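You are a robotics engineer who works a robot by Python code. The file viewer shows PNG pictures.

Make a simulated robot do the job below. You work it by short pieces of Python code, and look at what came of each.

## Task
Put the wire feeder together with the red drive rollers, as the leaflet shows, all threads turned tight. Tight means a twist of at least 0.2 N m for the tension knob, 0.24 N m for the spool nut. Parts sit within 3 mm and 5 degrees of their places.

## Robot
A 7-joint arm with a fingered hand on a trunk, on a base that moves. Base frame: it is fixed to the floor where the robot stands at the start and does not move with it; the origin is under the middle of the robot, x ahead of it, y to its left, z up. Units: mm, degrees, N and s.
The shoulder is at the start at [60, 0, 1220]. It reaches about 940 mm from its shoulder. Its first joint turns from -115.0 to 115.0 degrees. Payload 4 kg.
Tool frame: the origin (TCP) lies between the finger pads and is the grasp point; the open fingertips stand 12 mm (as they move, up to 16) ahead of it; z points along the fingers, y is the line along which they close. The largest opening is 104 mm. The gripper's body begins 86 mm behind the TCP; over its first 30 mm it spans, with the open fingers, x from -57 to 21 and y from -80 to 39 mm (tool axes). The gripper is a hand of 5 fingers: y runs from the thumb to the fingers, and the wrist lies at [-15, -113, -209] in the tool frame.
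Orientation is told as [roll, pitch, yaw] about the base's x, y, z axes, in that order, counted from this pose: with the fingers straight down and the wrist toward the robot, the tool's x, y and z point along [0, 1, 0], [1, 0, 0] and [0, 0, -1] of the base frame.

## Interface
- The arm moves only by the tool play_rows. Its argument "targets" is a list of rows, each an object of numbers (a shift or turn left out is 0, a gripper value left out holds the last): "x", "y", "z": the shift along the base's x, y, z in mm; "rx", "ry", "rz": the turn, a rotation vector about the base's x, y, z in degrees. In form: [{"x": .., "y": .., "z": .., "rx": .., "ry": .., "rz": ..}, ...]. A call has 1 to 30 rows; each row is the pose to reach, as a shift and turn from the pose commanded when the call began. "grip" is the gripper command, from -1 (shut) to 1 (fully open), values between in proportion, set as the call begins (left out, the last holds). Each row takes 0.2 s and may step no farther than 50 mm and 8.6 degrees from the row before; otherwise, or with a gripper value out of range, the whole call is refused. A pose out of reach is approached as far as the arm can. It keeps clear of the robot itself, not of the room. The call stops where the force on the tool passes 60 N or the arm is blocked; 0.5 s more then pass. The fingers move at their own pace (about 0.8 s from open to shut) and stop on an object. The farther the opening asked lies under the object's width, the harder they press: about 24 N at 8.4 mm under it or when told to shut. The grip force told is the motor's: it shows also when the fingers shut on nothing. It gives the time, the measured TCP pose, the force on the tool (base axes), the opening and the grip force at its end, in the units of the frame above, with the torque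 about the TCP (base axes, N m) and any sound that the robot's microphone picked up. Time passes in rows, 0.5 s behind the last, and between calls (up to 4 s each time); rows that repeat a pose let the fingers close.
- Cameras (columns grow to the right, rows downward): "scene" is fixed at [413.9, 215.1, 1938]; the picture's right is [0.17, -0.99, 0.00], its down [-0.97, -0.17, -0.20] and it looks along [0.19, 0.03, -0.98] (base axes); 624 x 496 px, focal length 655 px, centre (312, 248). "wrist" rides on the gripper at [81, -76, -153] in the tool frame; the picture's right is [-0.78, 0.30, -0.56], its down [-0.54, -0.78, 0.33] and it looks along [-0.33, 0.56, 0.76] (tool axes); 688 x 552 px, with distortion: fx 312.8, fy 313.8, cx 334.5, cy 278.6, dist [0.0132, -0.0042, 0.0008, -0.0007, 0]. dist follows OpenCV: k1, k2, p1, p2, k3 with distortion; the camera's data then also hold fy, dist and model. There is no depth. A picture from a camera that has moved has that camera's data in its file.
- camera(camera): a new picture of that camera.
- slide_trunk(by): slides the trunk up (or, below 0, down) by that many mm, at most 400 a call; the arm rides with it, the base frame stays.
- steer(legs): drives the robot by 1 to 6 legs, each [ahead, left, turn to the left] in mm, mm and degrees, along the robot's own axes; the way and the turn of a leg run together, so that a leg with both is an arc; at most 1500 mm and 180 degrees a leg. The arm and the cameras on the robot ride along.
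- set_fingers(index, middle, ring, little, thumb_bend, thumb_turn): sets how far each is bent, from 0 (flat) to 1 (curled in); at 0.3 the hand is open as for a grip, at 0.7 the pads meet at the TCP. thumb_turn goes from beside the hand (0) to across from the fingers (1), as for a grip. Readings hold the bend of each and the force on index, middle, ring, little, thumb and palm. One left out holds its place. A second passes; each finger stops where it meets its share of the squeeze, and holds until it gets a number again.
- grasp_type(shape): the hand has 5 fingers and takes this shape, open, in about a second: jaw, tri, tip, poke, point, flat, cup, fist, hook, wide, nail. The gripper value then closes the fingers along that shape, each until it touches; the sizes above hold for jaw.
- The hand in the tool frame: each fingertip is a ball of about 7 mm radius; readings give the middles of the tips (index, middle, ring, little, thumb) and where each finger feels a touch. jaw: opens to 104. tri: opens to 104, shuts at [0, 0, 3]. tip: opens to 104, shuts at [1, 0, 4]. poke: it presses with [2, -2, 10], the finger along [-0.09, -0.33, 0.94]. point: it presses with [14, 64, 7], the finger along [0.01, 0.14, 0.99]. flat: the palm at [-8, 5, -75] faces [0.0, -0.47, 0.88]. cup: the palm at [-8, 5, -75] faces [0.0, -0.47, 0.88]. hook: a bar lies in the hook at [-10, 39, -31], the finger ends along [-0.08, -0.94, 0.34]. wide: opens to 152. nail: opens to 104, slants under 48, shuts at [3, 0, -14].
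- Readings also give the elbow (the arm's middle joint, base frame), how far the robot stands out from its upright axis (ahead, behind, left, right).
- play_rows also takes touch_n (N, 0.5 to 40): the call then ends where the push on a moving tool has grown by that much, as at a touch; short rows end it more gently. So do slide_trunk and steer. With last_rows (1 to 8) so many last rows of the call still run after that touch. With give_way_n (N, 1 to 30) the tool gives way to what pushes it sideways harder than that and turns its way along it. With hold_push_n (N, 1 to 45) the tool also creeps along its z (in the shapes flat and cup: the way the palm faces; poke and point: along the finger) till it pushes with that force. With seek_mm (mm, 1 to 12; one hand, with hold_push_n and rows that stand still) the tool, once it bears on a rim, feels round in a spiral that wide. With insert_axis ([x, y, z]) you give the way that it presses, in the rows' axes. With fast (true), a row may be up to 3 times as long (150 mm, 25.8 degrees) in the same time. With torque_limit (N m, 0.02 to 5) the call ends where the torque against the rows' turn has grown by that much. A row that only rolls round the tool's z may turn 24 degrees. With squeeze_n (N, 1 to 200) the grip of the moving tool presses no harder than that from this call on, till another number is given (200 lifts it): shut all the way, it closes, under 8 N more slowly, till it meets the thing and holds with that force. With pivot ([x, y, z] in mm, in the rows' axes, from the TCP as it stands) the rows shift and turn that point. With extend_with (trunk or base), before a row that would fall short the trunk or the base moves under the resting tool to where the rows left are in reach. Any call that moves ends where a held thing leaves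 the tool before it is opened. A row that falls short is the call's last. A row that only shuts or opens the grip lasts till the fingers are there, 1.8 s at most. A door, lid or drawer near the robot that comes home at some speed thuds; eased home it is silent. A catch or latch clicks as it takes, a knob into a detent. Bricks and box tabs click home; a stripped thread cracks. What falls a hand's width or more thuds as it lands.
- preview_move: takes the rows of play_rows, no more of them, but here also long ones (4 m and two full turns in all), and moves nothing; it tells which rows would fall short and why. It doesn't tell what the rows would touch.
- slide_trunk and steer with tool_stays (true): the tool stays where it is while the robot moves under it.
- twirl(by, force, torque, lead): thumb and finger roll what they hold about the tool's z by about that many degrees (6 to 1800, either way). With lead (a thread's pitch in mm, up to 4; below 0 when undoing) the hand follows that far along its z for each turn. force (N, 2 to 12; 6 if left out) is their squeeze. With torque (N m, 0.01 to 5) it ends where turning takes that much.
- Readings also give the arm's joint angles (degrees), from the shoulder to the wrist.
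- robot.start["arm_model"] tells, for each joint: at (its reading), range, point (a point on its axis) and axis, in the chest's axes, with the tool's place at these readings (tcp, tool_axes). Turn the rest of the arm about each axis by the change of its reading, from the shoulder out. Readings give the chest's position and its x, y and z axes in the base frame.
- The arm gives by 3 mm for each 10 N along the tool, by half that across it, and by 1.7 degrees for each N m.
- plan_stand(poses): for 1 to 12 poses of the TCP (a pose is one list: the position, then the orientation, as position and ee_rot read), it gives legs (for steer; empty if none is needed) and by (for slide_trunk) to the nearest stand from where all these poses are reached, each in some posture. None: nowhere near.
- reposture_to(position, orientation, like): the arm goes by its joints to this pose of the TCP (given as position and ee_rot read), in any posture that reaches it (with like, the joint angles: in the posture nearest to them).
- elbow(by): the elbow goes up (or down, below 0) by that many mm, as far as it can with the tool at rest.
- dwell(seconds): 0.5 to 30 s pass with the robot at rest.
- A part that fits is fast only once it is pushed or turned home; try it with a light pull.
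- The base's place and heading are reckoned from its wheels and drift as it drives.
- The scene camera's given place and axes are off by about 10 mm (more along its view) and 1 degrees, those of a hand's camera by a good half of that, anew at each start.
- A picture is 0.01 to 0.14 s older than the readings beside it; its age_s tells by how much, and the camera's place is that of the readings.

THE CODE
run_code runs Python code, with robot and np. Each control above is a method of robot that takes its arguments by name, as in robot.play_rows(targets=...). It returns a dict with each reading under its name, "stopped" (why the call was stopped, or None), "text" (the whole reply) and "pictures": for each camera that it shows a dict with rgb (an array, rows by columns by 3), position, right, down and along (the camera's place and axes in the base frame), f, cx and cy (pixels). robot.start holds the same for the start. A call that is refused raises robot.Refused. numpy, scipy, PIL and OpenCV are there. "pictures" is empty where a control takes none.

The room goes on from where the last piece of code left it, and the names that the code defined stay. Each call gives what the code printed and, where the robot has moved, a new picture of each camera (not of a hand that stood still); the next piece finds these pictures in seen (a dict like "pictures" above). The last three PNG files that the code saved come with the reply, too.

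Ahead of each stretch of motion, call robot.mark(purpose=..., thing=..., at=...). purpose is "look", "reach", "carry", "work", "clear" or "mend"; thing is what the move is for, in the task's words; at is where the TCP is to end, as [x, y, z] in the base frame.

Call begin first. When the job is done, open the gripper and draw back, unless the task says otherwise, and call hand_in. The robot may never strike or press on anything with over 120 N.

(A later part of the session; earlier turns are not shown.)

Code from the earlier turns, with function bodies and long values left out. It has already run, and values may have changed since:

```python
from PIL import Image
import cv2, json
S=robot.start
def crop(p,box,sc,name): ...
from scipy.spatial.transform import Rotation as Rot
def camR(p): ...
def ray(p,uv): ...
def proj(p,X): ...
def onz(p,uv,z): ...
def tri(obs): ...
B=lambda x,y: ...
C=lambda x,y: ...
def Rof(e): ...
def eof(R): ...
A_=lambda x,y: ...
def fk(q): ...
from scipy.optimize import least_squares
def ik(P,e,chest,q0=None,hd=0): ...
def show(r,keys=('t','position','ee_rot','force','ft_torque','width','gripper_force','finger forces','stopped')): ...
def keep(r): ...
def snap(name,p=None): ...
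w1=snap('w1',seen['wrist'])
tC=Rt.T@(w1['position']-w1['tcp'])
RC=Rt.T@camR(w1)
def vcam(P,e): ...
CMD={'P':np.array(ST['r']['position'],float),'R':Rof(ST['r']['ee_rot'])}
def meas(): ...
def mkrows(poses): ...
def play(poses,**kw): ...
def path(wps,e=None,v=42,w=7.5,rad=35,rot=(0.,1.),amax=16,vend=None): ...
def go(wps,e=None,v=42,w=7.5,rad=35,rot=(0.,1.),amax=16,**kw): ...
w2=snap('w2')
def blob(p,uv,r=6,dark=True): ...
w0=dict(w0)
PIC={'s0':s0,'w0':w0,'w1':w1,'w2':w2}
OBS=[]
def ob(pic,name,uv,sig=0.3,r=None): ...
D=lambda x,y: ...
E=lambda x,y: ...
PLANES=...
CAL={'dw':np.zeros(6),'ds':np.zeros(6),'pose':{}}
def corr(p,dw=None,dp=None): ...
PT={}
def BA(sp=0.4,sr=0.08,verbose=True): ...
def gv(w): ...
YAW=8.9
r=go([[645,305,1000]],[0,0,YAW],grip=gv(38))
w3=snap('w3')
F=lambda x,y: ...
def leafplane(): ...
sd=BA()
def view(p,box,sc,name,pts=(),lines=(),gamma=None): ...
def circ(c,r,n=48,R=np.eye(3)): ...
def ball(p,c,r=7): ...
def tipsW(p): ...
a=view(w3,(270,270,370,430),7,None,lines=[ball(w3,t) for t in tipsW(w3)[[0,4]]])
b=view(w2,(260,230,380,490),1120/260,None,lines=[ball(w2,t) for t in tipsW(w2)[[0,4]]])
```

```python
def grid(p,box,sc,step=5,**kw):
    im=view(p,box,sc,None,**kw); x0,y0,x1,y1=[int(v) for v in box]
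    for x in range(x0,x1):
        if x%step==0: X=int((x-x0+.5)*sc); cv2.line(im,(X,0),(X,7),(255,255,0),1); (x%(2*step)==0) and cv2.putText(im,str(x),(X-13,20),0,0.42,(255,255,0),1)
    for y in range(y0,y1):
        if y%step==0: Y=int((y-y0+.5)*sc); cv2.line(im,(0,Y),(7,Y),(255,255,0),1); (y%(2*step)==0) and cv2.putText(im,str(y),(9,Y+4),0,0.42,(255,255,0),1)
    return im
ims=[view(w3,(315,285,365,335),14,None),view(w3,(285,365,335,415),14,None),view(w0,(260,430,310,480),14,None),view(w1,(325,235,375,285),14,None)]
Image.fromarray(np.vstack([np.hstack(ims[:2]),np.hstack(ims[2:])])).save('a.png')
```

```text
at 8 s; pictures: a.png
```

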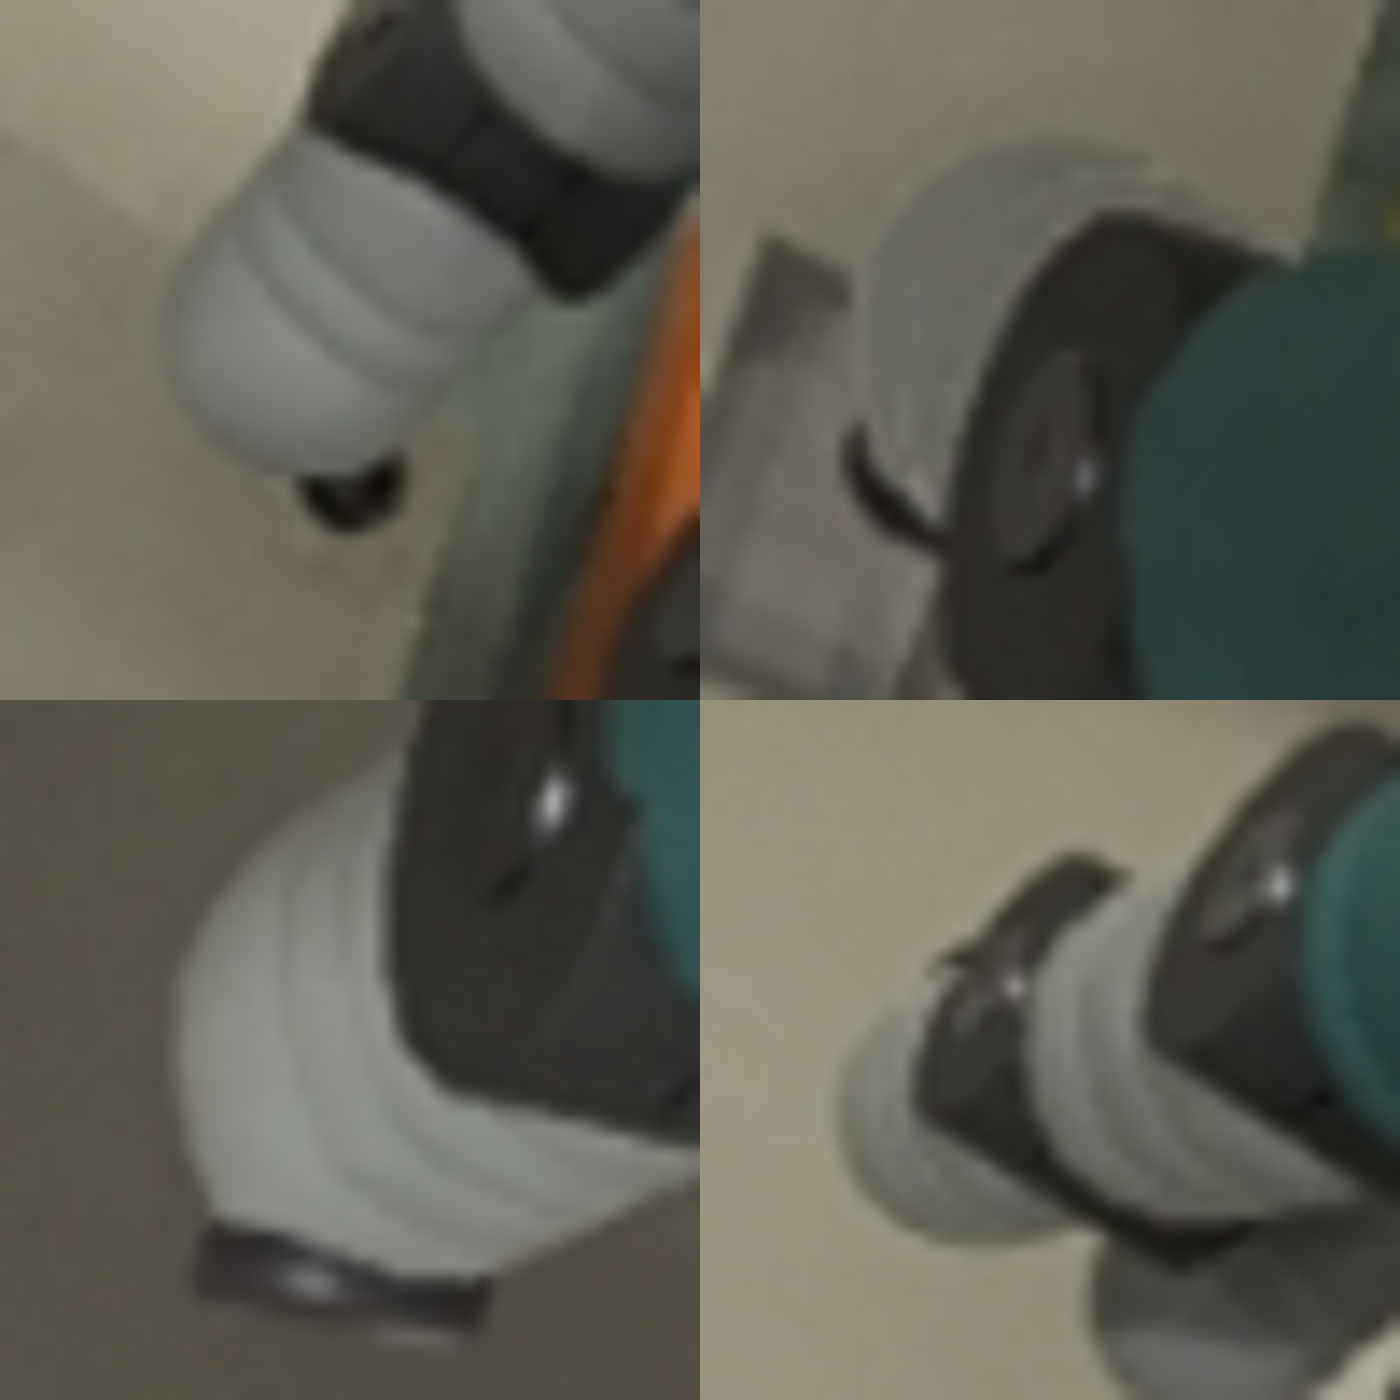

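```python
SIL=[]
def sil(pic,fi,org,pts,sc=14): SIL.append((pic,fi,np.array([(org[0]+x/sc-.5,org[1]+y/sc-.5) for x,y in pts])))
sil('w3',0,(315,285),[(163,335),(178,275),(178,400),(220,450),(280,474),(350,470),(400,435)])
sil('w1',0,(325,235),[(138,410),(152,345),(150,470),(195,520),(270,547),(330,542)])
sil('w3',4,(285,365),[(160,320),(175,250),(225,180),(290,143),(350,134),(168,400)])
sil('w0',4,(260,430),[(172,350),(182,270),(215,200),(182,440),(210,510)])
CAL['rad']=np.array([6.5,7.5])
def BA(sp=0.4,sr=0.08,verbose=True,ssil=0.5):
    names=sorted({o[1] for o in OBS if sum(a[1]==o[1] for a in OBS)>=2})
    obs=[o for o in OBS if o[1] in names]
    pics=sorted({o[0] for o in obs if 'dist' in PIC[o[0]]})
    X0=[]
    for n in names:
        oo=[(corr(PIC[o[0]]),o[2]) for o in obs if o[1]==n]
        X0.append(PT[n] if n in PT else tri(oo)[0])
    x0=np.r_[CAL['dw'],CAL['ds'],CAL['rad'],np.ravel([CAL['pose'].get(k,np.zeros(6)) for k in pics]),np.ravel(X0)]
    grp={}
    for o in obs: grp.setdefault(o[0],[]).append(o)
    G={k:([names.index(o[1]) for o in v],np.array([o[2] for o in v]),np.array([o[3] for o in v])[:,None]) for k,v in grp.items()}
    pl=[[i for i,n in enumerate(names) if f(n)] for f in PLANES.values()]
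    K=np.array([[w1['f'],0,w1['cx']],[0,w1['fy'],w1['cy']],[0,0,1]])
    SR=[]
    for pic,fi,uv in SIL:
        d=cv2.undistortPoints(uv[None].astype(float),K,np.array(w1['dist'],float))[0]; d=np.c_[d,np.ones(len(d))]; SR.append((PIC[pic]['tips'][fi] if 'tips' in PIC[pic] else np.array(S['fingertips'][fi]),fi,d/np.linalg.norm(d,axis=1)[:,None]))
    n0=14+6*len(pics)
    def f(x,det=False):
        dw,ds,rad=x[:6],x[6:12],x[12:14]; dp=x[14:n0].reshape(-1,6); X=x[n0:].reshape(-1,3)
        res=[dw/np.array([4,4,4,.5,.5,.5]),ds/np.array([8,8,15,.8,.8,.8]),(rad-7)/1.0]; D_={}
        for k,d in zip(pics,dp): res.append(d/(np.array([6,6,sp,sr,sr,.5]) if k=='w0' else np.array([sp]*3+[sr]*3)))
        for k,(ix,uv,sg) in G.items():
            c=corr(PIC[k],dw,dp[pics.index(k)]) if k in pics else corr(PIC[k],ds,np.zeros(6))
            e=proj(c,X[ix])-uv; D_[k]=e; res.append((e/sg).ravel())
        for ix in pl:
            if len(ix)>1: res.append((X[ix,2]-X[ix,2].mean())/0.15)
        Pc=tC+RC@dw[:3]; Rc=RC@Rot.from_rotvec(np.radians(dw[3:])).as_matrix(); se=[]
        for c,fi,d in SR:
            e=np.linalg.norm(np.cross(d@Rc.T,c-Pc),axis=1)-rad[fi//4]; se.append(np.round(e,1)); res.append(e/(ssil*(1 if fi==0 else 2)))
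        return (D_,se) if det else np.concatenate(res)
    r=least_squares(f,x0,loss='soft_l1',f_scale=2.0); x=r.x
    CAL['dw'],CAL['ds'],CAL['rad']=x[:6],x[6:12],x[12:14]
    for k,d in zip(pics,x[14:n0].reshape(-1,6)): CAL['pose'][k]=d
    X=x[n0:].reshape(-1,3); sd=np.sqrt(np.diag(np.linalg.pinv(r.jac.T@r.jac)))
    for n,v in zip(names,X): PT[n]=v
    if verbose:
        print('dw',np.round(x[:6],2).tolist(),'sd',np.round(sd[:6],2).tolist(),'rad',x[12:14]); print('ds',np.round(x[6:12],2).tolist())
        D_,se=f(x,True)
        if verbose>1: print(se)
        for k,e in D_.items():
            bad=[(names[i],np.round(v,1).tolist()) for i,v in zip(G[k][0],e) if np.linalg.norm(v)>1.0]
            print(k,'rms %.2f'%np.sqrt((e**2).mean()),np.round(CAL['pose'].get(k,0),2).tolist(),bad)
    return dict(zip(names,sd[n0:].reshape(-1,3)))
tC=np.mean([Rof(p['ee']).T@(p['position']-p['tcp']) for p in (w0,w1,w2,w3)],0); RC=Rot.from_matrix([Rof(p['ee']).T@camR(p) for p in (w0,w1,w2,w3)]).mean().as_matrix()
print([Rof(p['ee']).T@(p['position']-p['tcp']) for p in (w0,w1,w2,w3)])
print([np.round(Rot.from_matrix(RC.T@Rof(p['ee']).T@camR(p)).as_rotvec(degrees=True),3).tolist() for p in (w0,w1,w2,w3)])
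sd=BA(verbose=2)
for n in ['pNR','tNL','wFL','wFR','wNR','wNL','WFL','WFR','WNR','WNL','leafTR']: print(n,PT[n],sd[n])
def cen(k): return np.mean([PT[k+s] for s in('FL','FR','NR','NL')],0)
print(cen('W'),cen('w'),cen('b'),cen('g'))
```

```text
[array([  81.9,  -77. , -151.9]), array([  82. ,  -76.1, -151. ]), array([  82.1,  -76.7, -152. ]), array([  81. ,  -77.8, -153.9])]
[[0.043, 0.006, 0.045], [0.118, 0.013, 0.038], [-0.139, -0.012, -0.049], [-0.022, -0.007, -0.034]]
dw [4.61, -3.95, 1.91, -0.03, 0.25, -0.28] sd [1.01, 1.57, 2.03, 0.21, 0.16, 0.18] rad [6.9 7.3]
ds [0.61, -0.14, -1.08, 0.72, 0.18, 0.06]
[array([0.2]), array([-0.2]), array([-0.]), array([0.4])]
s0 rms 0.22 0 [('leafBR', [-1.1, -0.4])]
w0 rms 0.24 [3.62, -0.26, 0.07, 0.0, -0.01, 0.13] []
w1 rms 0.25 [-0.08, -0.13, -0.11, -0.04, 0.02, 0.0] []
w2 rms 0.20 [-0.02, 0.0, -0.0, 0.02, 0.01, 0.01] []
w3 rms 0.15 [0.09, 0.13, 0.05, 0.01, -0.01, -0.02] []
pNR [589.8 246.5 914.9] [2.  1.3 2.7]
tNL [559.5 209.1 871.4] [2.1 1.3 2.9]
wFL [613.5 442.5 913.5] [1.7 1.2 2.7]
wFR [617.4 417.7 913.5] [1.7 1.2 2.7]
wNR [600.8 415.1 913.5] [1.7 1.2 2.7]
wNL [597.1 439.8 913.5] [1.6 1.2 2.7]
WFL [592.3 210.4 899.1] [2.2 1.4 2.8]
WFR [596.6 186.7 899.1] [2.2 1.5 2.8]
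WNR [581.3 184.4 899.1] [2.2 1.4 2.8]
WNL [577.1 207.9 899.1] [2.1 1.4 2.8]
leafTR [1008.8  224.7 1125.8] [3.5 2.6 2.5]
[586.8 197.3 899.1] [607.2 428.8 913.5] [620.1 347.5 913.5] [632.9 268.2 913.5]
at 8 s; pictures: none, as the robot has not moved
```

```python
import inspect
_und=cv2.undistortPoints
class _CV:
    pass
def und(uv):
    K=np.array([[w1['f'],0,w1['cx']],[0,w1['fy'],w1['cy']],[0,0,1]])
    d=cv2.undistortPoints(np.array(uv,float).reshape(-1,1,2),K,np.array(w1['dist'],float)).reshape(-1,2); d=np.c_[d,np.ones(len(d))]; return d/np.linalg.norm(d,axis=1)[:,None]
def BA(sp=0.4,sr=0.08,verbose=True,ssil=0.5):
    names=sorted({o[1] for o in OBS if sum(a[1]==o[1] for a in OBS)>=2})
    obs=[o for o in OBS if o[1] in names]
    pics=sorted({o[0] for o in obs if 'dist' in PIC[o[0]]})
    X0=[]
    for n in names:
        oo=[(corr(PIC[o[0]]),o[2]) for o in obs if o[1]==n]
        X0.append(PT[n] if n in PT else tri(oo)[0])
    x0=np.r_[CAL['dw'],CAL['ds'],CAL['rad'],np.ravel([CAL['pose'].get(k,np.zeros(6)) for k in pics]),np.ravel(X0)]
    grp={}
    for o in obs: grp.setdefault(o[0],[]).append(o)
    G={k:([names.index(o[1]) for o in v],np.array([o[2] for o in v]),np.array([o[3] for o in v])[:,None]) for k,v in grp.items()}
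    pl=[[i for i,n in enumerate(names) if f(n)] for f in PLANES.values()]
    SR=[(PIC[pic]['tips'][fi] if 'tips' in PIC[pic] else np.array(S['fingertips'][fi]),fi,und(uv)) for pic,fi,uv in SIL]
    n0=14+6*len(pics)
    def f(x,det=False):
        dw,ds,rad=x[:6],x[6:12],x[12:14]; dp=x[14:n0].reshape(-1,6); X=x[n0:].reshape(-1,3)
        res=[dw/np.array([4,4,4,.5,.5,.5]),ds/np.array([8,8,15,.8,.8,.8]),(rad-7)/1.0]; D_={}
        for k,d in zip(pics,dp): res.append(d/(np.array([6,6,sp,sr,sr,.5]) if k=='w0' else np.array([sp]*3+[sr]*3)))
        for k,(ix,uv,sg) in G.items():
            c=corr(PIC[k],dw,dp[pics.index(k)]) if k in pics else corr(PIC[k],ds,np.zeros(6))
            e=proj(c,X[ix])-uv; D_[k]=e; res.append((e/sg).ravel())
        for ix in pl:
            if len(ix)>1: res.append((X[ix,2]-X[ix,2].mean())/0.15)
        Pc=tC+RC@dw[:3]; Rc=RC@Rot.from_rotvec(np.radians(dw[3:])).as_matrix(); se=[]
        for c,fi,d in SR:
            e=np.linalg.norm(np.cross(d@Rc.T,c-Pc),axis=1)-rad[fi//4]; se.append(np.round(e,1)); res.append(e/(ssil*(1 if fi==0 else 2)))
        return (D_,se) if det else np.concatenate(res)
    r=least_squares(f,x0,loss='soft_l1',f_scale=2.0); x=r.x
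    CAL['dw'],CAL['ds'],CAL['rad']=x[:6],x[6:12],x[12:14]
    for k,d in zip(pics,x[14:n0].reshape(-1,6)): CAL['pose'][k]=d
    X=x[n0:].reshape(-1,3); sd=np.sqrt(np.diag(np.linalg.pinv(r.jac.T@r.jac)))
    for n,v in zip(names,X): PT[n]=v
    if verbose:
        print('dw',np.round(x[:6],2).tolist(),'sd',np.round(sd[:6],2).tolist(),'rad',x[12:14]); print('ds',np.round(x[6:12],2).tolist())
        D_,se=f(x,True)
        if verbose>1: print(se)
        for k,e in D_.items():
            bad=[(names[i],np.round(v,1).tolist()) for i,v in zip(G[k][0],e) if np.linalg.norm(v)>1.0]
            print(k,'rms %.2f'%np.sqrt((e**2).mean()),np.round(CAL['pose'].get(k,0),2).tolist(),bad)
    return dict(zip(names,sd[n0:].reshape(-1,3)))
sd=BA(verbose=2)
print(cen('W'),cen('w'),cen('b'),cen('g'),sd['WFL'])
print(w3['position'],w3['along'],w3['age_s'])
for i in range(3):
    p=robot.camera(camera='wrist')['pictures']['wrist']; print(p['position'],p['along'].tolist(),p['age_s'],np.abs(p['rgb'].astype(int)-w3['rgb']).mean())
print(w3['along'].tolist(),seen['wrist']['position'],seen['wrist']['along'].tolist(), CMD['R'].T@(p['position']-CMD['P']))
```

```text
dw [4.64, -3.14, 3.17, -0.1, 0.24, -0.19] sd [0.59, 0.69, 1.25, 0.17, 0.14, 0.13] rad [6.8 7.5]
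ds [1.86, 0.06, -0.45, 0.7, 0.16, 0.16]
[array([ 0.3, -0.2,  0.5,  0.6,  0.4,  0.2, -0.3]), array([-0.3,  0. , -0.4, -0.6, -0.4,  0. ]), array([-0.3, -0.1,  0.1,  0.2,  0.2, -0.5]), array([ 0.1,  0.4,  0.5, -0. , -0. ])]
s0 rms 0.22 0 [('leafBR', [-1.1, -0.4])]
w0 rms 0.24 [3.42, -0.16, 0.09, 0.0, -0.01, 0.14] []
w1 rms 0.24 [-0.03, -0.14, -0.09, -0.04, 0.01, 0.0] []
w2 rms 0.21 [-0.13, -0.08, -0.01, 0.01, 0.02, 0.0] []
w3 rms 0.15 [0.14, 0.23, 0.01, 0.02, -0.02, -0.02] []
[586.6 196.5 897.6] [607.5 428.1 911.9] [620.3 346.8 911.9] [632.8 267.3 911.9] [1.1 1.  2. ]
[ 555.1  371.4 1153.6] [ 0.6 -0.2 -0.8] 0.049
[ 555.1  371.4 1153.6] [0.5994, -0.2406, -0.7635] 0.049 1.9943800205033142
[ 555.1  371.4 1153.6] [0.5994, -0.2406, -0.7635] 0.049 12.759486293674868
[ 555.1  371.4 1153.6] [0.5994, -0.2406, -0.7635] 0.049 0.9462016206044265
[0.5994, -0.2406, -0.7635] [ 555.1  371.4 1153.6] [0.5994, -0.2406, -0.7635] [  79.5  -78.5 -153.6]
at 8 s; pictures: none, as the robot has not moved
```

```python
tC=np.array([81.4,-76.4,-152.6])
def pic(name):
    p=snap(name); PIC[name]=p; return p
r=go([[590,203,965],[586.6,196.5,925]],[0,0,YAW],v=35); show(r)
w4=pic('w4'); print(Rof(w4['ee']).T@(w4['position']-w4['tcp']))
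def quad(k): return np.array([PT[k+s] for s in('FL','FR','NR','NL','FL')])
view(w4,(150,220,400,470),5,'a.png',lines=[quad('W'),quad('g')]+[ball(w4,t) for t in tipsW(w4)[[0,4]]],pts=[PT['pNR'],PT['tNL']])
```

```text
{'t': 10.5, 'position': [586.2, 195.2, 926.7], 'ee_rot': [0.3, 0.1, 8.9], 'force': [-0.6, -0.5, 0.7], 'ft_torque': [-0.03, -0.02, 0.03], 'width': 36.4, 'gripper_force': 0.1, 'finger forces': [0.0, 0.0, 0.1, 0.1, 0.0, 0.0], 'stopped': None}
[  82.1  -75.9 -151.9]
at 10 s; pictures: scene, wrist, a.png
```

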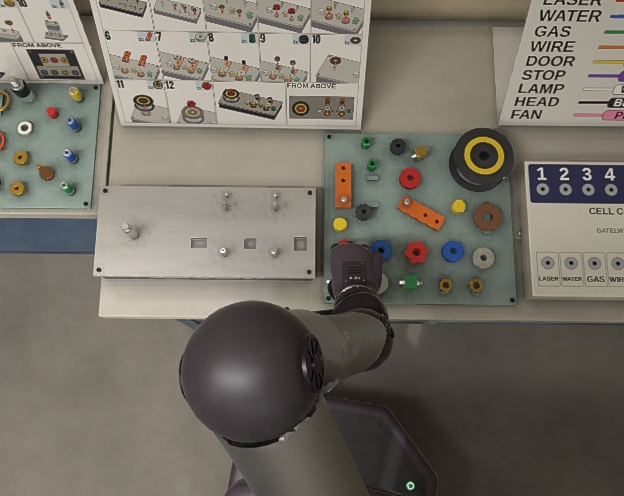

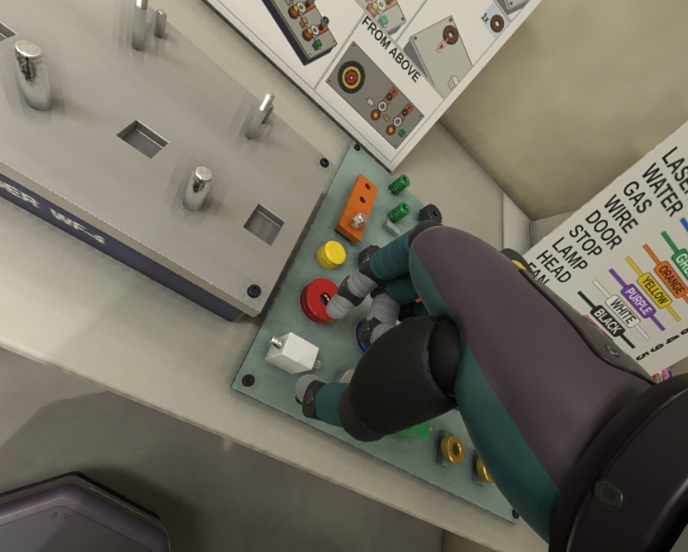

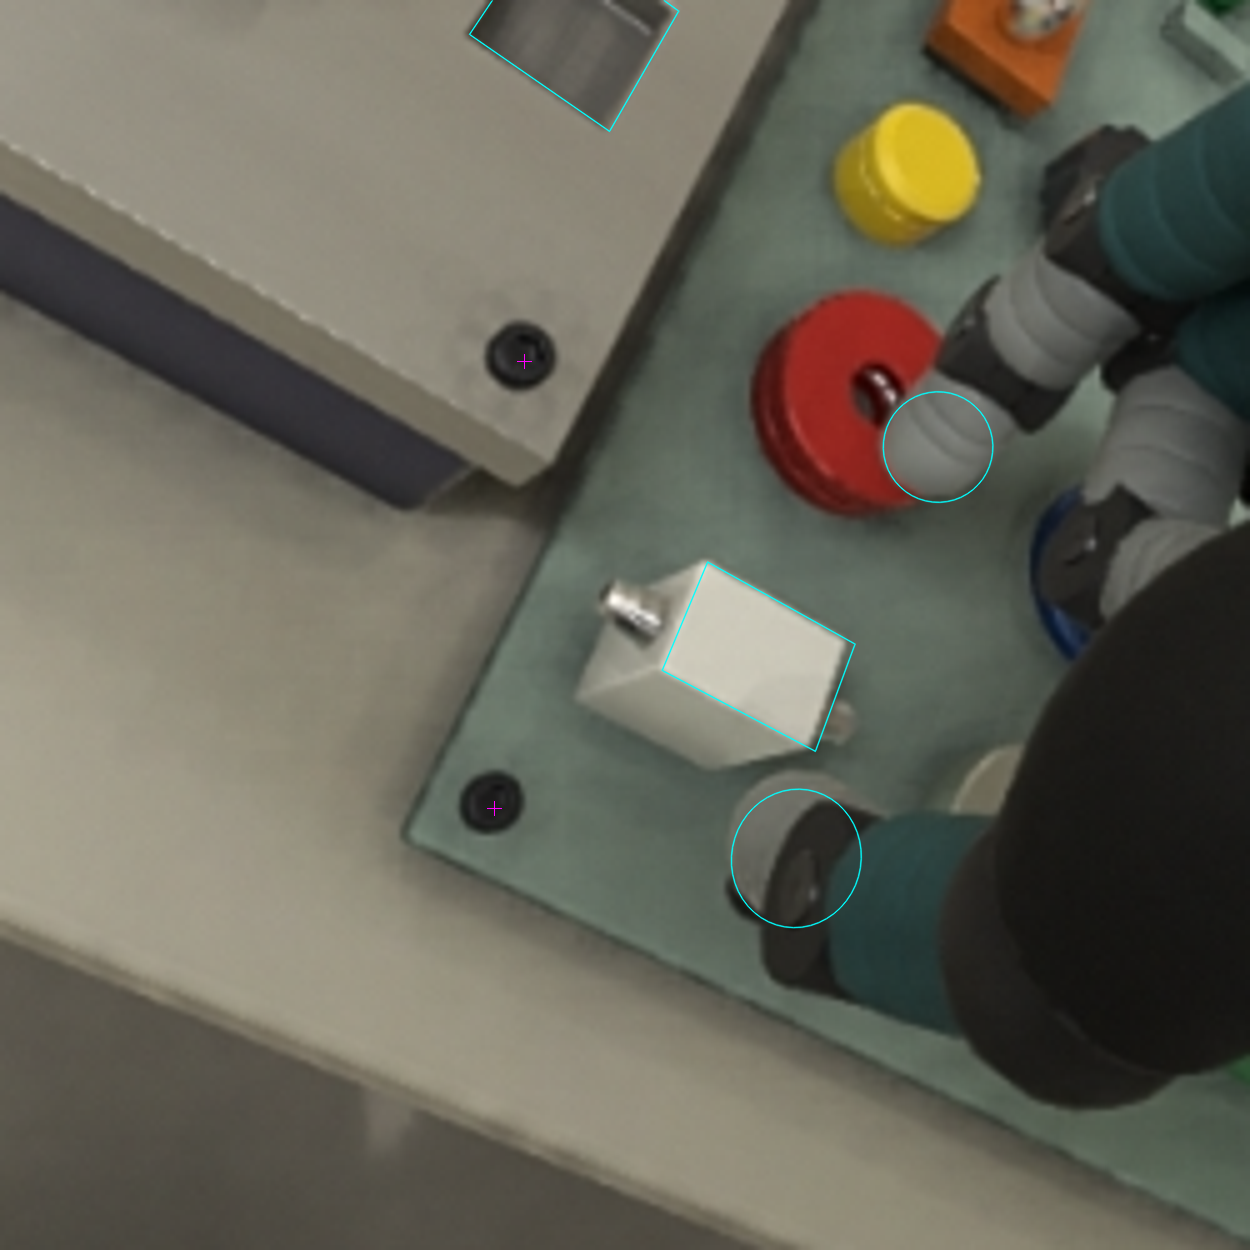

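```python
G4=lambda x,y:(150+x/5-.5,220+y/5-.5)
def auto(picn,names=('pNR','pFR','pFL','pNL','tFL','tNL','tNR')):
    p=PIC[picn]; c=corr(p)
    for n in names:
        uv=proj(c,PT[n])[0]; d=np.linalg.norm(PT[n]-c['position']); r=int(np.ceil(4.2*313/d*1.5))+1
        if r<uv[0]<688-r and r<uv[1]<552-r:
            u=ob(picn,n,uv,r=r); print(n,np.array(u)-uv,end='; ')
auto('w4',('pNR','pFR','tFL','tNL'))
for n,uv in dict(WFL=G4(706,561),WFR=G4(850,644),WNR=G4(811,748),WNL=G4(660,668)).items(): ob('w4',n,uv,0.5)
view(w4,(0,0,300,255),5,'a.png',gamma=0.8)
```

```text
pNR [-0.7 -0.8]; pFR [-0.8  0.1]; tFL [ 0.4 -1.1]; tNL [-0.4 -1.1];
at 10 s; pictures: a.png
```

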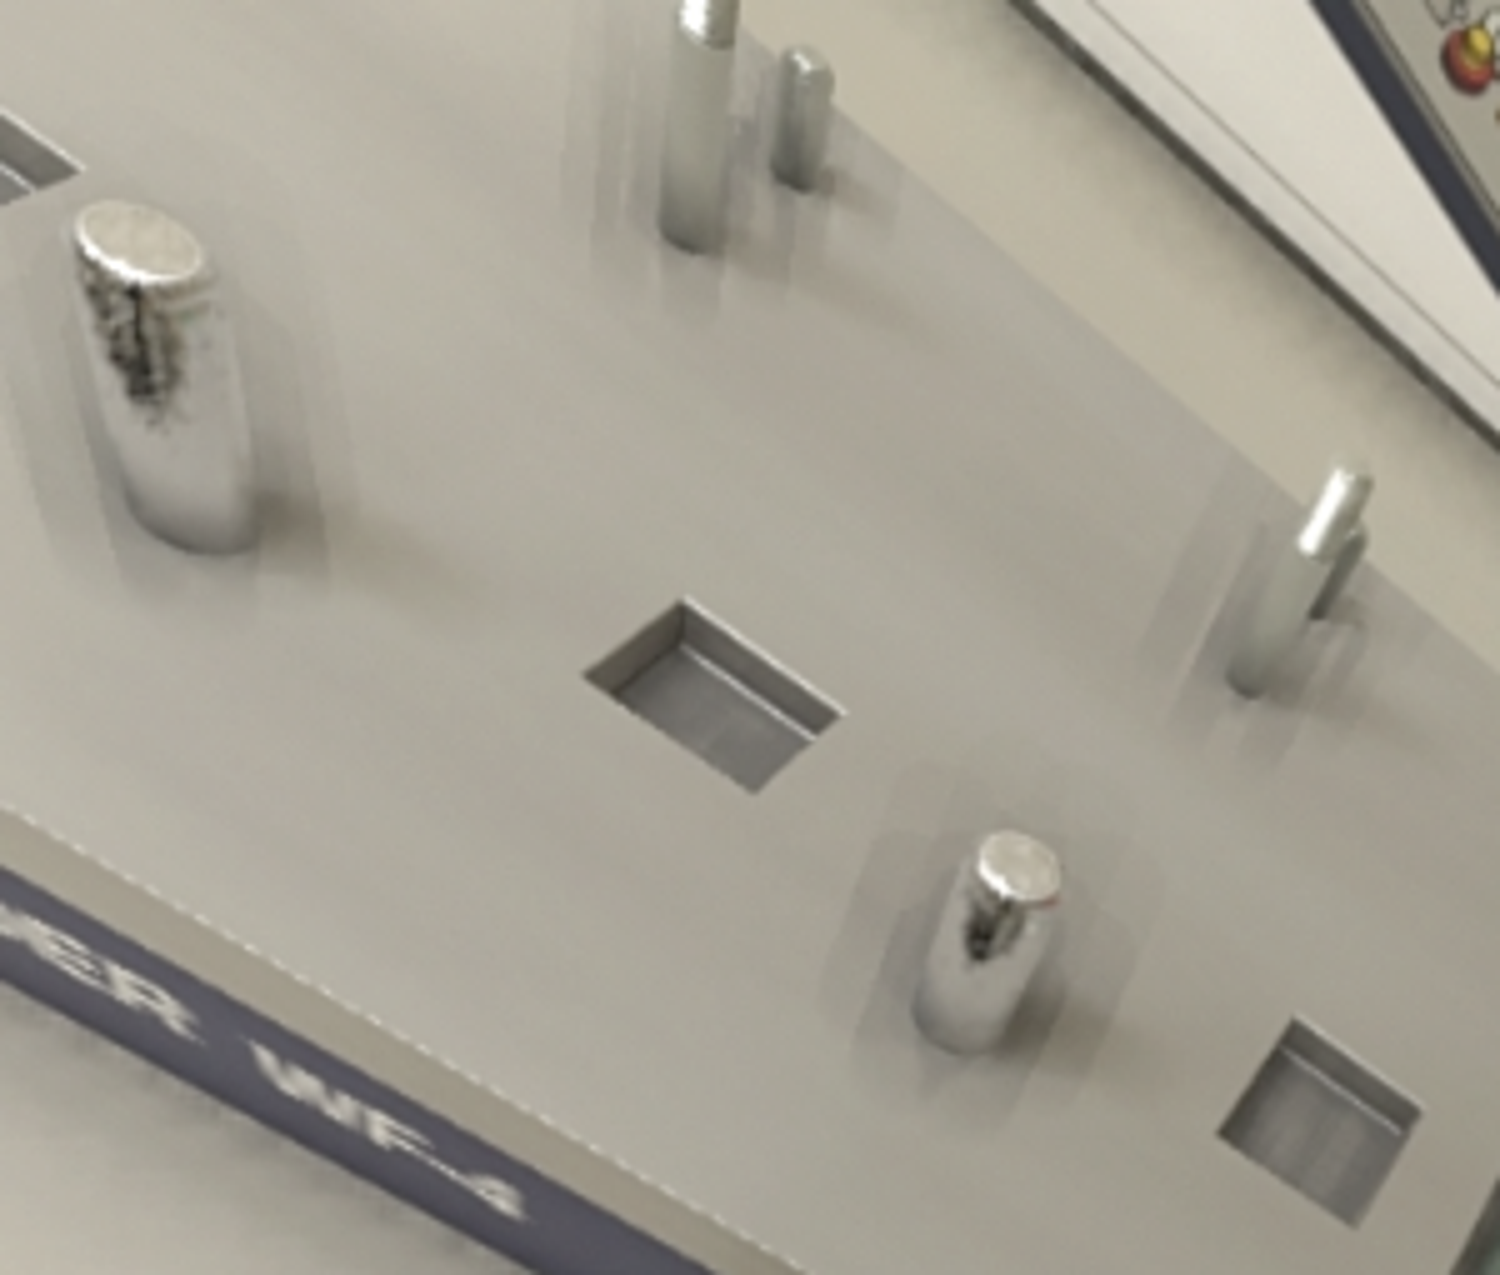

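```python
H4=lambda x,y:(x/5-.5,y/5-.5)
for n,uv in dict(wFR=H4(84,169),bFL=H4(685,596),bFR=H4(848,713),bNR=H4(755,795),bNL=H4(583,675),gFL=H4(1296,1016),gFR=H4(1423,1112),gNR=H4(1355,1229),gNL=H4(1216,1134),sh1=H4(140,241),sh2=H4(1018,866),st2=H4(1352,468),pv1=H4(807,62)).items(): ob('w4',n,uv,0.5 if len(n)==3 and n[0] in 'wbg' else 0.7)
for n,uv in dict(sh1=F(476,684),sh2=F(893,880),st1=F(725,338),st2=F(1054,543),pv1=F(750,310),pv2=F(1042,494)).items(): ob('w3',n,uv,0.7)
for n,uv in dict(sh1=C(81,678),sh2=C(398,821),st1=C(238,497)).items(): ob('w0',n,uv,0.7)
for n,uv in dict(sh1=D(124,376),sh2=D(476,478),st1=D(299,120),st2=D(601,236)).items(): ob('w1',n,uv,0.7)
for n,uv in dict(st1=E(659,302),pv1=E(701,226),pv2=E(913,456)).items(): ob('w2',n,uv,0.8)
sd=BA()
ex=PT['pFR']-PT['pFL']+PT['pNR']-PT.get('pNL',PT['pFL']-PT['pFR']+PT['pNR']); YAW=float(np.degrees(np.arctan2(ex[0],-ex[1]))); print('yaw',YAW, np.degrees(np.arctan2(*(cen('g')-cen('w'))[[0,1]]*[1,-1])))
def Rz(a): return Rot.from_euler('z',a,degrees=True).as_matrix()
def loc(X): return Rz(-YAW)@(np.array(X)-cen('b'))
for n in PT: print(n,PT[n],loc(PT[n]))
def onvert(p,uv,xy):
    o,d=ray(corr(p),uv); t=(np.array(xy[:2])-o[:2])@d[:2]/(d[:2]@d[:2]); return o+t*d
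print('pocket floor',onvert(w4,H4(681,645),PT['bFL']),onvert(w4,H4(1281,1046),PT['gFL']),'white foot',onvert(w4,G4(574,697),PT['WNL']))
print(cen('W'),loc(cen('w')),loc(cen('g')))
```

```text
dw [3.93, -2.87, 3.49, -0.14, 0.26, -0.19] sd [0.51, 0.51, 1.18, 0.11, 0.11, 0.1] rad [6.8 7.5]
ds [2.37, 1.77, 0.41, 0.77, 0.12, 0.19]
s0 rms 0.23 0 [('leafBR', [-1.0, -0.4])]
w0 rms 0.28 [3.57, 0.08, -0.04, -0.0, -0.02, 0.13] []
w1 rms 0.37 [0.08, -0.04, -0.07, -0.03, -0.0, -0.02] [('sh2', [-0.4, -1.4])]
w2 rms 0.30 [-0.08, 0.04, 0.05, 0.01, 0.0, -0.0] [('pv1', [-1.0, -0.0])]
w3 rms 0.24 [0.21, 0.31, -0.21, 0.02, -0.04, -0.01] []
w4 rms 0.21 [-0.23, -0.3, 0.29, -0.01, 0.05, 0.02] []
yaw 8.989019812463743 8.916737364287009
a1h1 [779.6 219.6 884. ] [ 137.5 -150.6  -26.7]
a1h2 [758.  216.3 883.9] [ 115.6 -150.5  -26.7]
a2h1 [715.4  50.9 876.8] [  47.8 -307.2  -33.8]
a2h2 [723.5  71.1 876.4] [  58.9 -288.5  -34.3]
bFL [627.3 357.5 910.7] [8.6 9.5 0. ]
bFR [629.9 338.6 910.7] [ 8.3 -9.6  0. ]
bNL [610.5 354.9 910.7] [-8.3  9.5 -0. ]
bNR [613.2 336.3 910.7] [-8.6 -9.4 -0. ]
gFL [642.3 279.4 910.7] [ 11.3 -70.    0. ]
gFR [645.2 259.  910.7] [ 10.9 -90.7  -0. ]
gNL [619.9 275.9 910.7] [-11.4 -70.   -0. ]
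gNR [622.9 255.6 910.7] [-11.6 -90.5   0. ]
leafBL [794.3 608.5 874.7] [212.8 231.3 -36. ]
leafBR [860.1 200.9 868.8] [ 214.1 -181.6  -41.8]
pFL [667.4 595.9 912.1] [ 85.5 238.7   1.4]
pFR [718.9 266.5 912.1] [ 84.9 -94.8   1.4]
pNL [536.7 576.4 912.7] [-46.6 239.7   2. ]
pNR [589.6 245.9 912.1] [-46.  -94.9   1.5]
tFL [837.1 252.9 869.6] [ 199.5 -126.7  -41.1]
tNL [559.  208.7 869.5] [ -82.1 -126.8  -41.2]
tNR [605.9 -89.  869.5] [ -82.3 -428.3  -41.1]
wFL [613.6 442.1 910.7] [ 8.4 95.1 -0. ]
wFR [617.5 417.3 910.7] [ 8.3 70.   0. ]
wNL [597.2 439.4 910.7] [-8.2 95.   0. ]
wNR [600.9 414.7 910.7] [-8.5 70.  -0. ]
WFL [591.9 209.5 896.3] [ -49.4 -131.2  -14.4]
WFR [596.  185.8 896.2] [ -49.  -155.3  -14.4]
WNL [576.7 207.  896.3] [ -64.8 -131.3  -14.4]
WNR [580.8 183.7 896.3] [ -64.4 -155.   -14.4]
leafTR [1009.   223.1 1123.4] [ 364.6 -183.   212.7]
pv1 [690.6 398.2 925.4] [77.5 39.7 14.7]
pv2 [702.1 320.3 927.4] [ 76.8 -39.   16.8]
sh1 [595.9 383.2 940.5] [-18.3  39.8  29.8]
sh2 [607.9 304.8 940.6] [-18.7 -39.6  30. ]
st1 [669.4 395.  947.6] [56.1 39.9 37. ]
st2 [680.6 316.4 949.2] [ 54.9 -39.5  38.5]
pocket floor [627.3 357.4 902.9] [642.4 278.7 903.6] white foot [576.8 207.1 868.7]
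[586.4 196.5 896.3] [ 0.  82.5  0. ] [ -0.2 -80.3  -0. ]
at 10 s; pictures: none, as the robot has not moved
```

```python
YAW=8.95
def tcpc(p):
    c=corr(p,dw=np.zeros(6)); R=camR(c)@RC.T; return c['position']-R@tC,R
print(tcpc(w4)[0],eof(tcpc(w4)[1]),CMD['P'])
def grip(g,**kw): return play([(CMD['P'],CMD['R'])],grip=g,**kw)
r=go([[586.6,197.0,891]],v=25); show(r)
r=grip(-1); show(r); print(r['text'])
w5=pic('w5'); print(tcpc(w5)[0])
view(w5,(270,290,380,410),9,'a.png',lines=[quad('W')])
```

```text
[586.5 195.5 926.4] [0.2 0.2 9. ] [586.6 196.5 925. ]
{'t': 11.7, 'position': [586.1, 195.6, 891.3], 'ee_rot': [0.3, 0.1, 8.9], 'force': [0.2, 0.3, -0.2], 'ft_torque': [-0.02, 0.02, 0.0], 'width': 36.4, 'gripper_force': 0.1, 'finger forces': [0.0, 0.0, 0.0, 0.0, 0.1, 0.0], 'stopped': None}
{'t': 13.5, 'position': [586.0, 195.7, 891.1], 'ee_rot': [0.3, 0.1, 8.9], 'force': [0.6, -0.2, -0.2], 'ft_torque': [0.03, 0.02, 0.01], 'width': 9.5, 'gripper_force': 24.1, 'finger forces': [22.9, 0.1, 0.0, 0.0, 23.0, 0.1], 'stopped': None}
t: 13.5
position: [586.0, 195.7, 891.1]
ee_rot: [0.3, 0.1, 8.9]
force: [0.6, -0.2, -0.2]
mean force: [0.13, 0.01, 0.24]
ft_torque: [0.03, 0.02, 0.01]
width: 9.5
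gripper_force: 24.1
shape: tip
bend: [0.66, 0.97, 0.99, 1.0, 0.66, 1.0]
finger forces: [22.9, 0.1, 0.0, 0.0, 23.0, 0.1]
fingertips: [[1.8, 12.6, 4.2], [-8.4, -2.7, -54.0], [-24.2, -6.4, -63.2], [-36.1, -6.5, -67.5], [0.2, -11.8, 3.1]]
touch: [[1.6, 7.6, 3.9], -, -, -, [0.0, -7.5, 3.3]]
joint angles: [-33.2, 53.0, -24.8, 129.6, -17.4, -38.5, 32.7]
elbow: [440.2, 271.0, 1432.2]
joints allow a turn about the tool's z of: [220.0, -340.0]
trunk travel left (down, up): [-800.0, 190.0]
robot x, y, heading: [146.4, 120.0, 0.2]
stands out: [486.0, 276.0, 276.0, 276.0]
chest position: [146.4, 121.0, 1219.9]
chest axes: [[1.0, 0.0007, -0.0014], [-0.0007, 1.0, -0.0012], [0.0014, 0.0012, 1.0]]
[584.5 195.2 890.7]
at 14 s; pictures: scene, wrist, a.png
```

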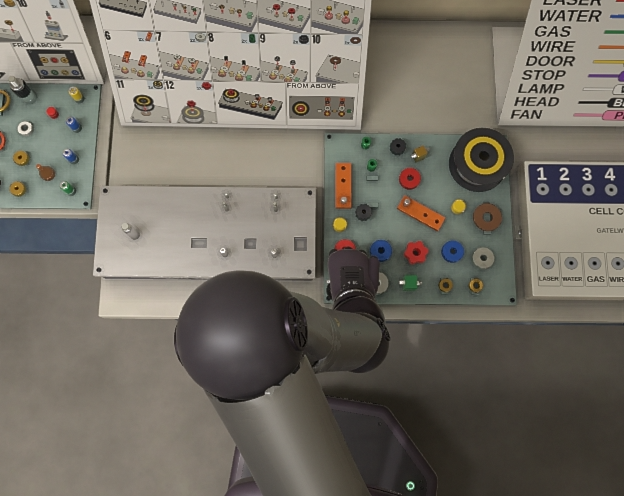

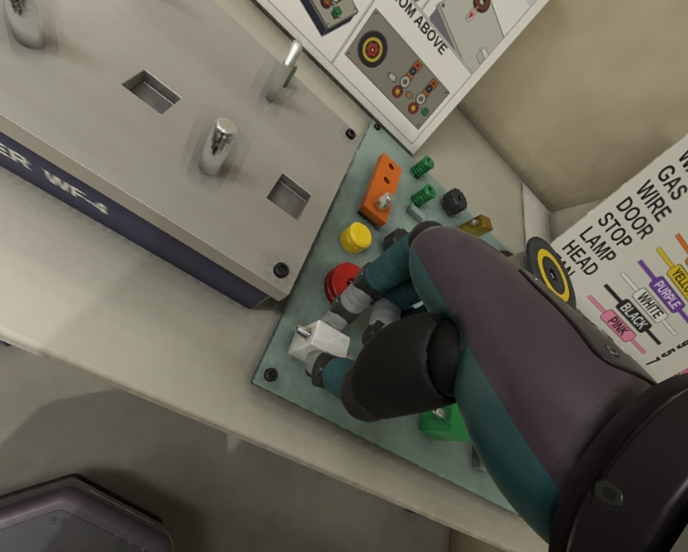

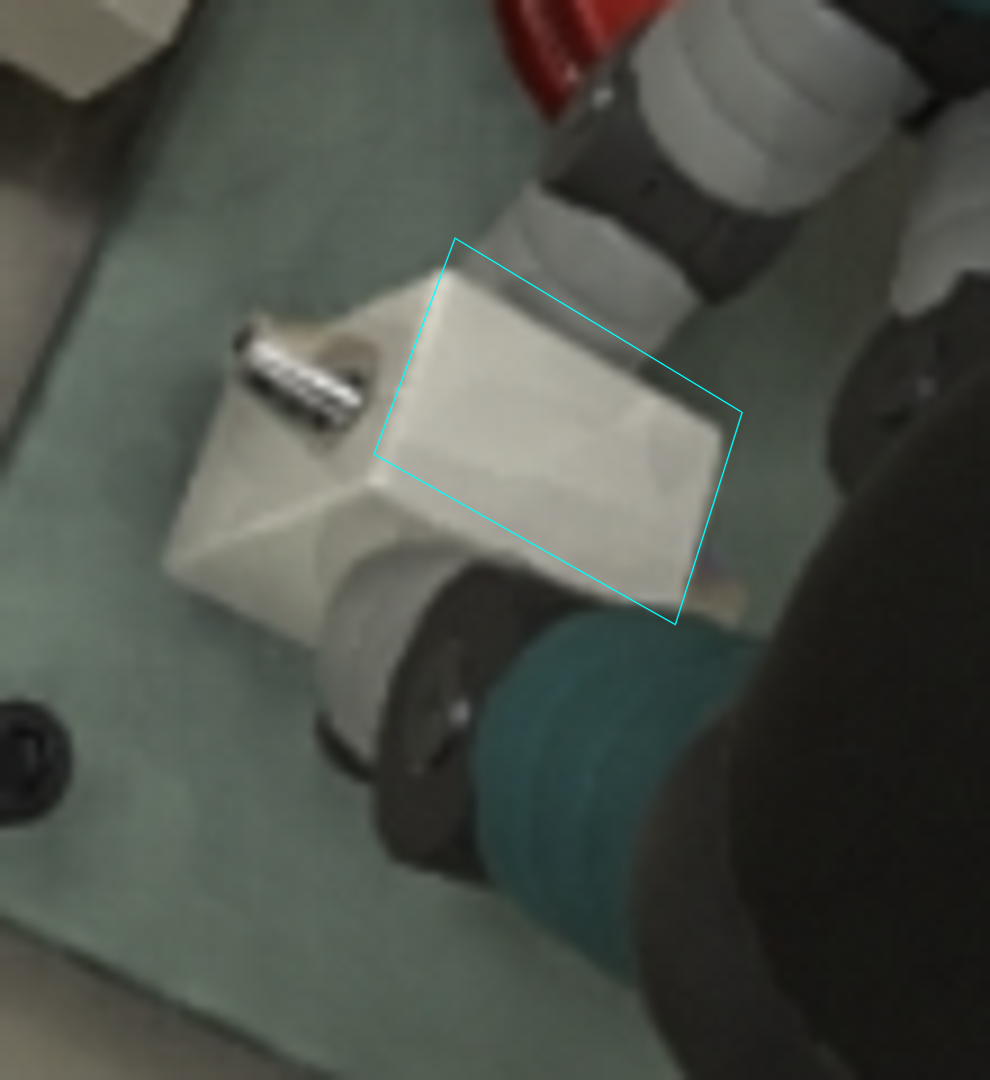

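```python
auto('w5',('pNR','pFR','tFL','tNL'))
Pw=cen('w')
robot.mark(purpose='carry',thing='white inlet guide',at=[Pw[0],Pw[1],926])
r=go([[586.6,197,985],[Pw[0],Pw[1]+0.5,985],[Pw[0],Pw[1]+0.5,940]],rad=45); show(r); print(r['fingertips'])
w6=pic('w6'); print(tcpc(w6)[0],CMD['P'])
a=view(w5,(275,305,365,380),10,None);b=view(w6,(255,305,365,400),10,None,lines=[quad('w')])
Image.fromarray(b).save('a.png')
view(w5,(0,20,320,230),4.5,'b.png',lines=[quad('b'),quad('g')])
```

```text
pNR [-0.5  3.5]; pFR [-0.6  3.3]; tFL [-0.1  2.1]; tNL [-0.6  2.9]; {'t': 16.5, 'position': [605.7, 427.4, 940.8], 'ee_rot': [0.3, -0.3, 8.9], 'force': [0.7, 0.4, -0.7], 'ft_torque': [-0.01, -0.02, 0.03], 'width': 9.5, 'gripper_force': 24.1, 'finger forces': [22.4, 0.0, 0.0, 0.0, 22.5, 0.0], 'stopped': None}
[[1.8, 12.6, 4.2], [-7.6, -2.6, -59.0], [-25.2, -3.4, -66.1], [-36.9, -5.9, -70.7], [0.2, -11.8, 3.1]]
[606.5 427.6 939. ] [607.3 428.9 940. ]
at 16 s; pictures: scene, wrist, a.png, b.png
```

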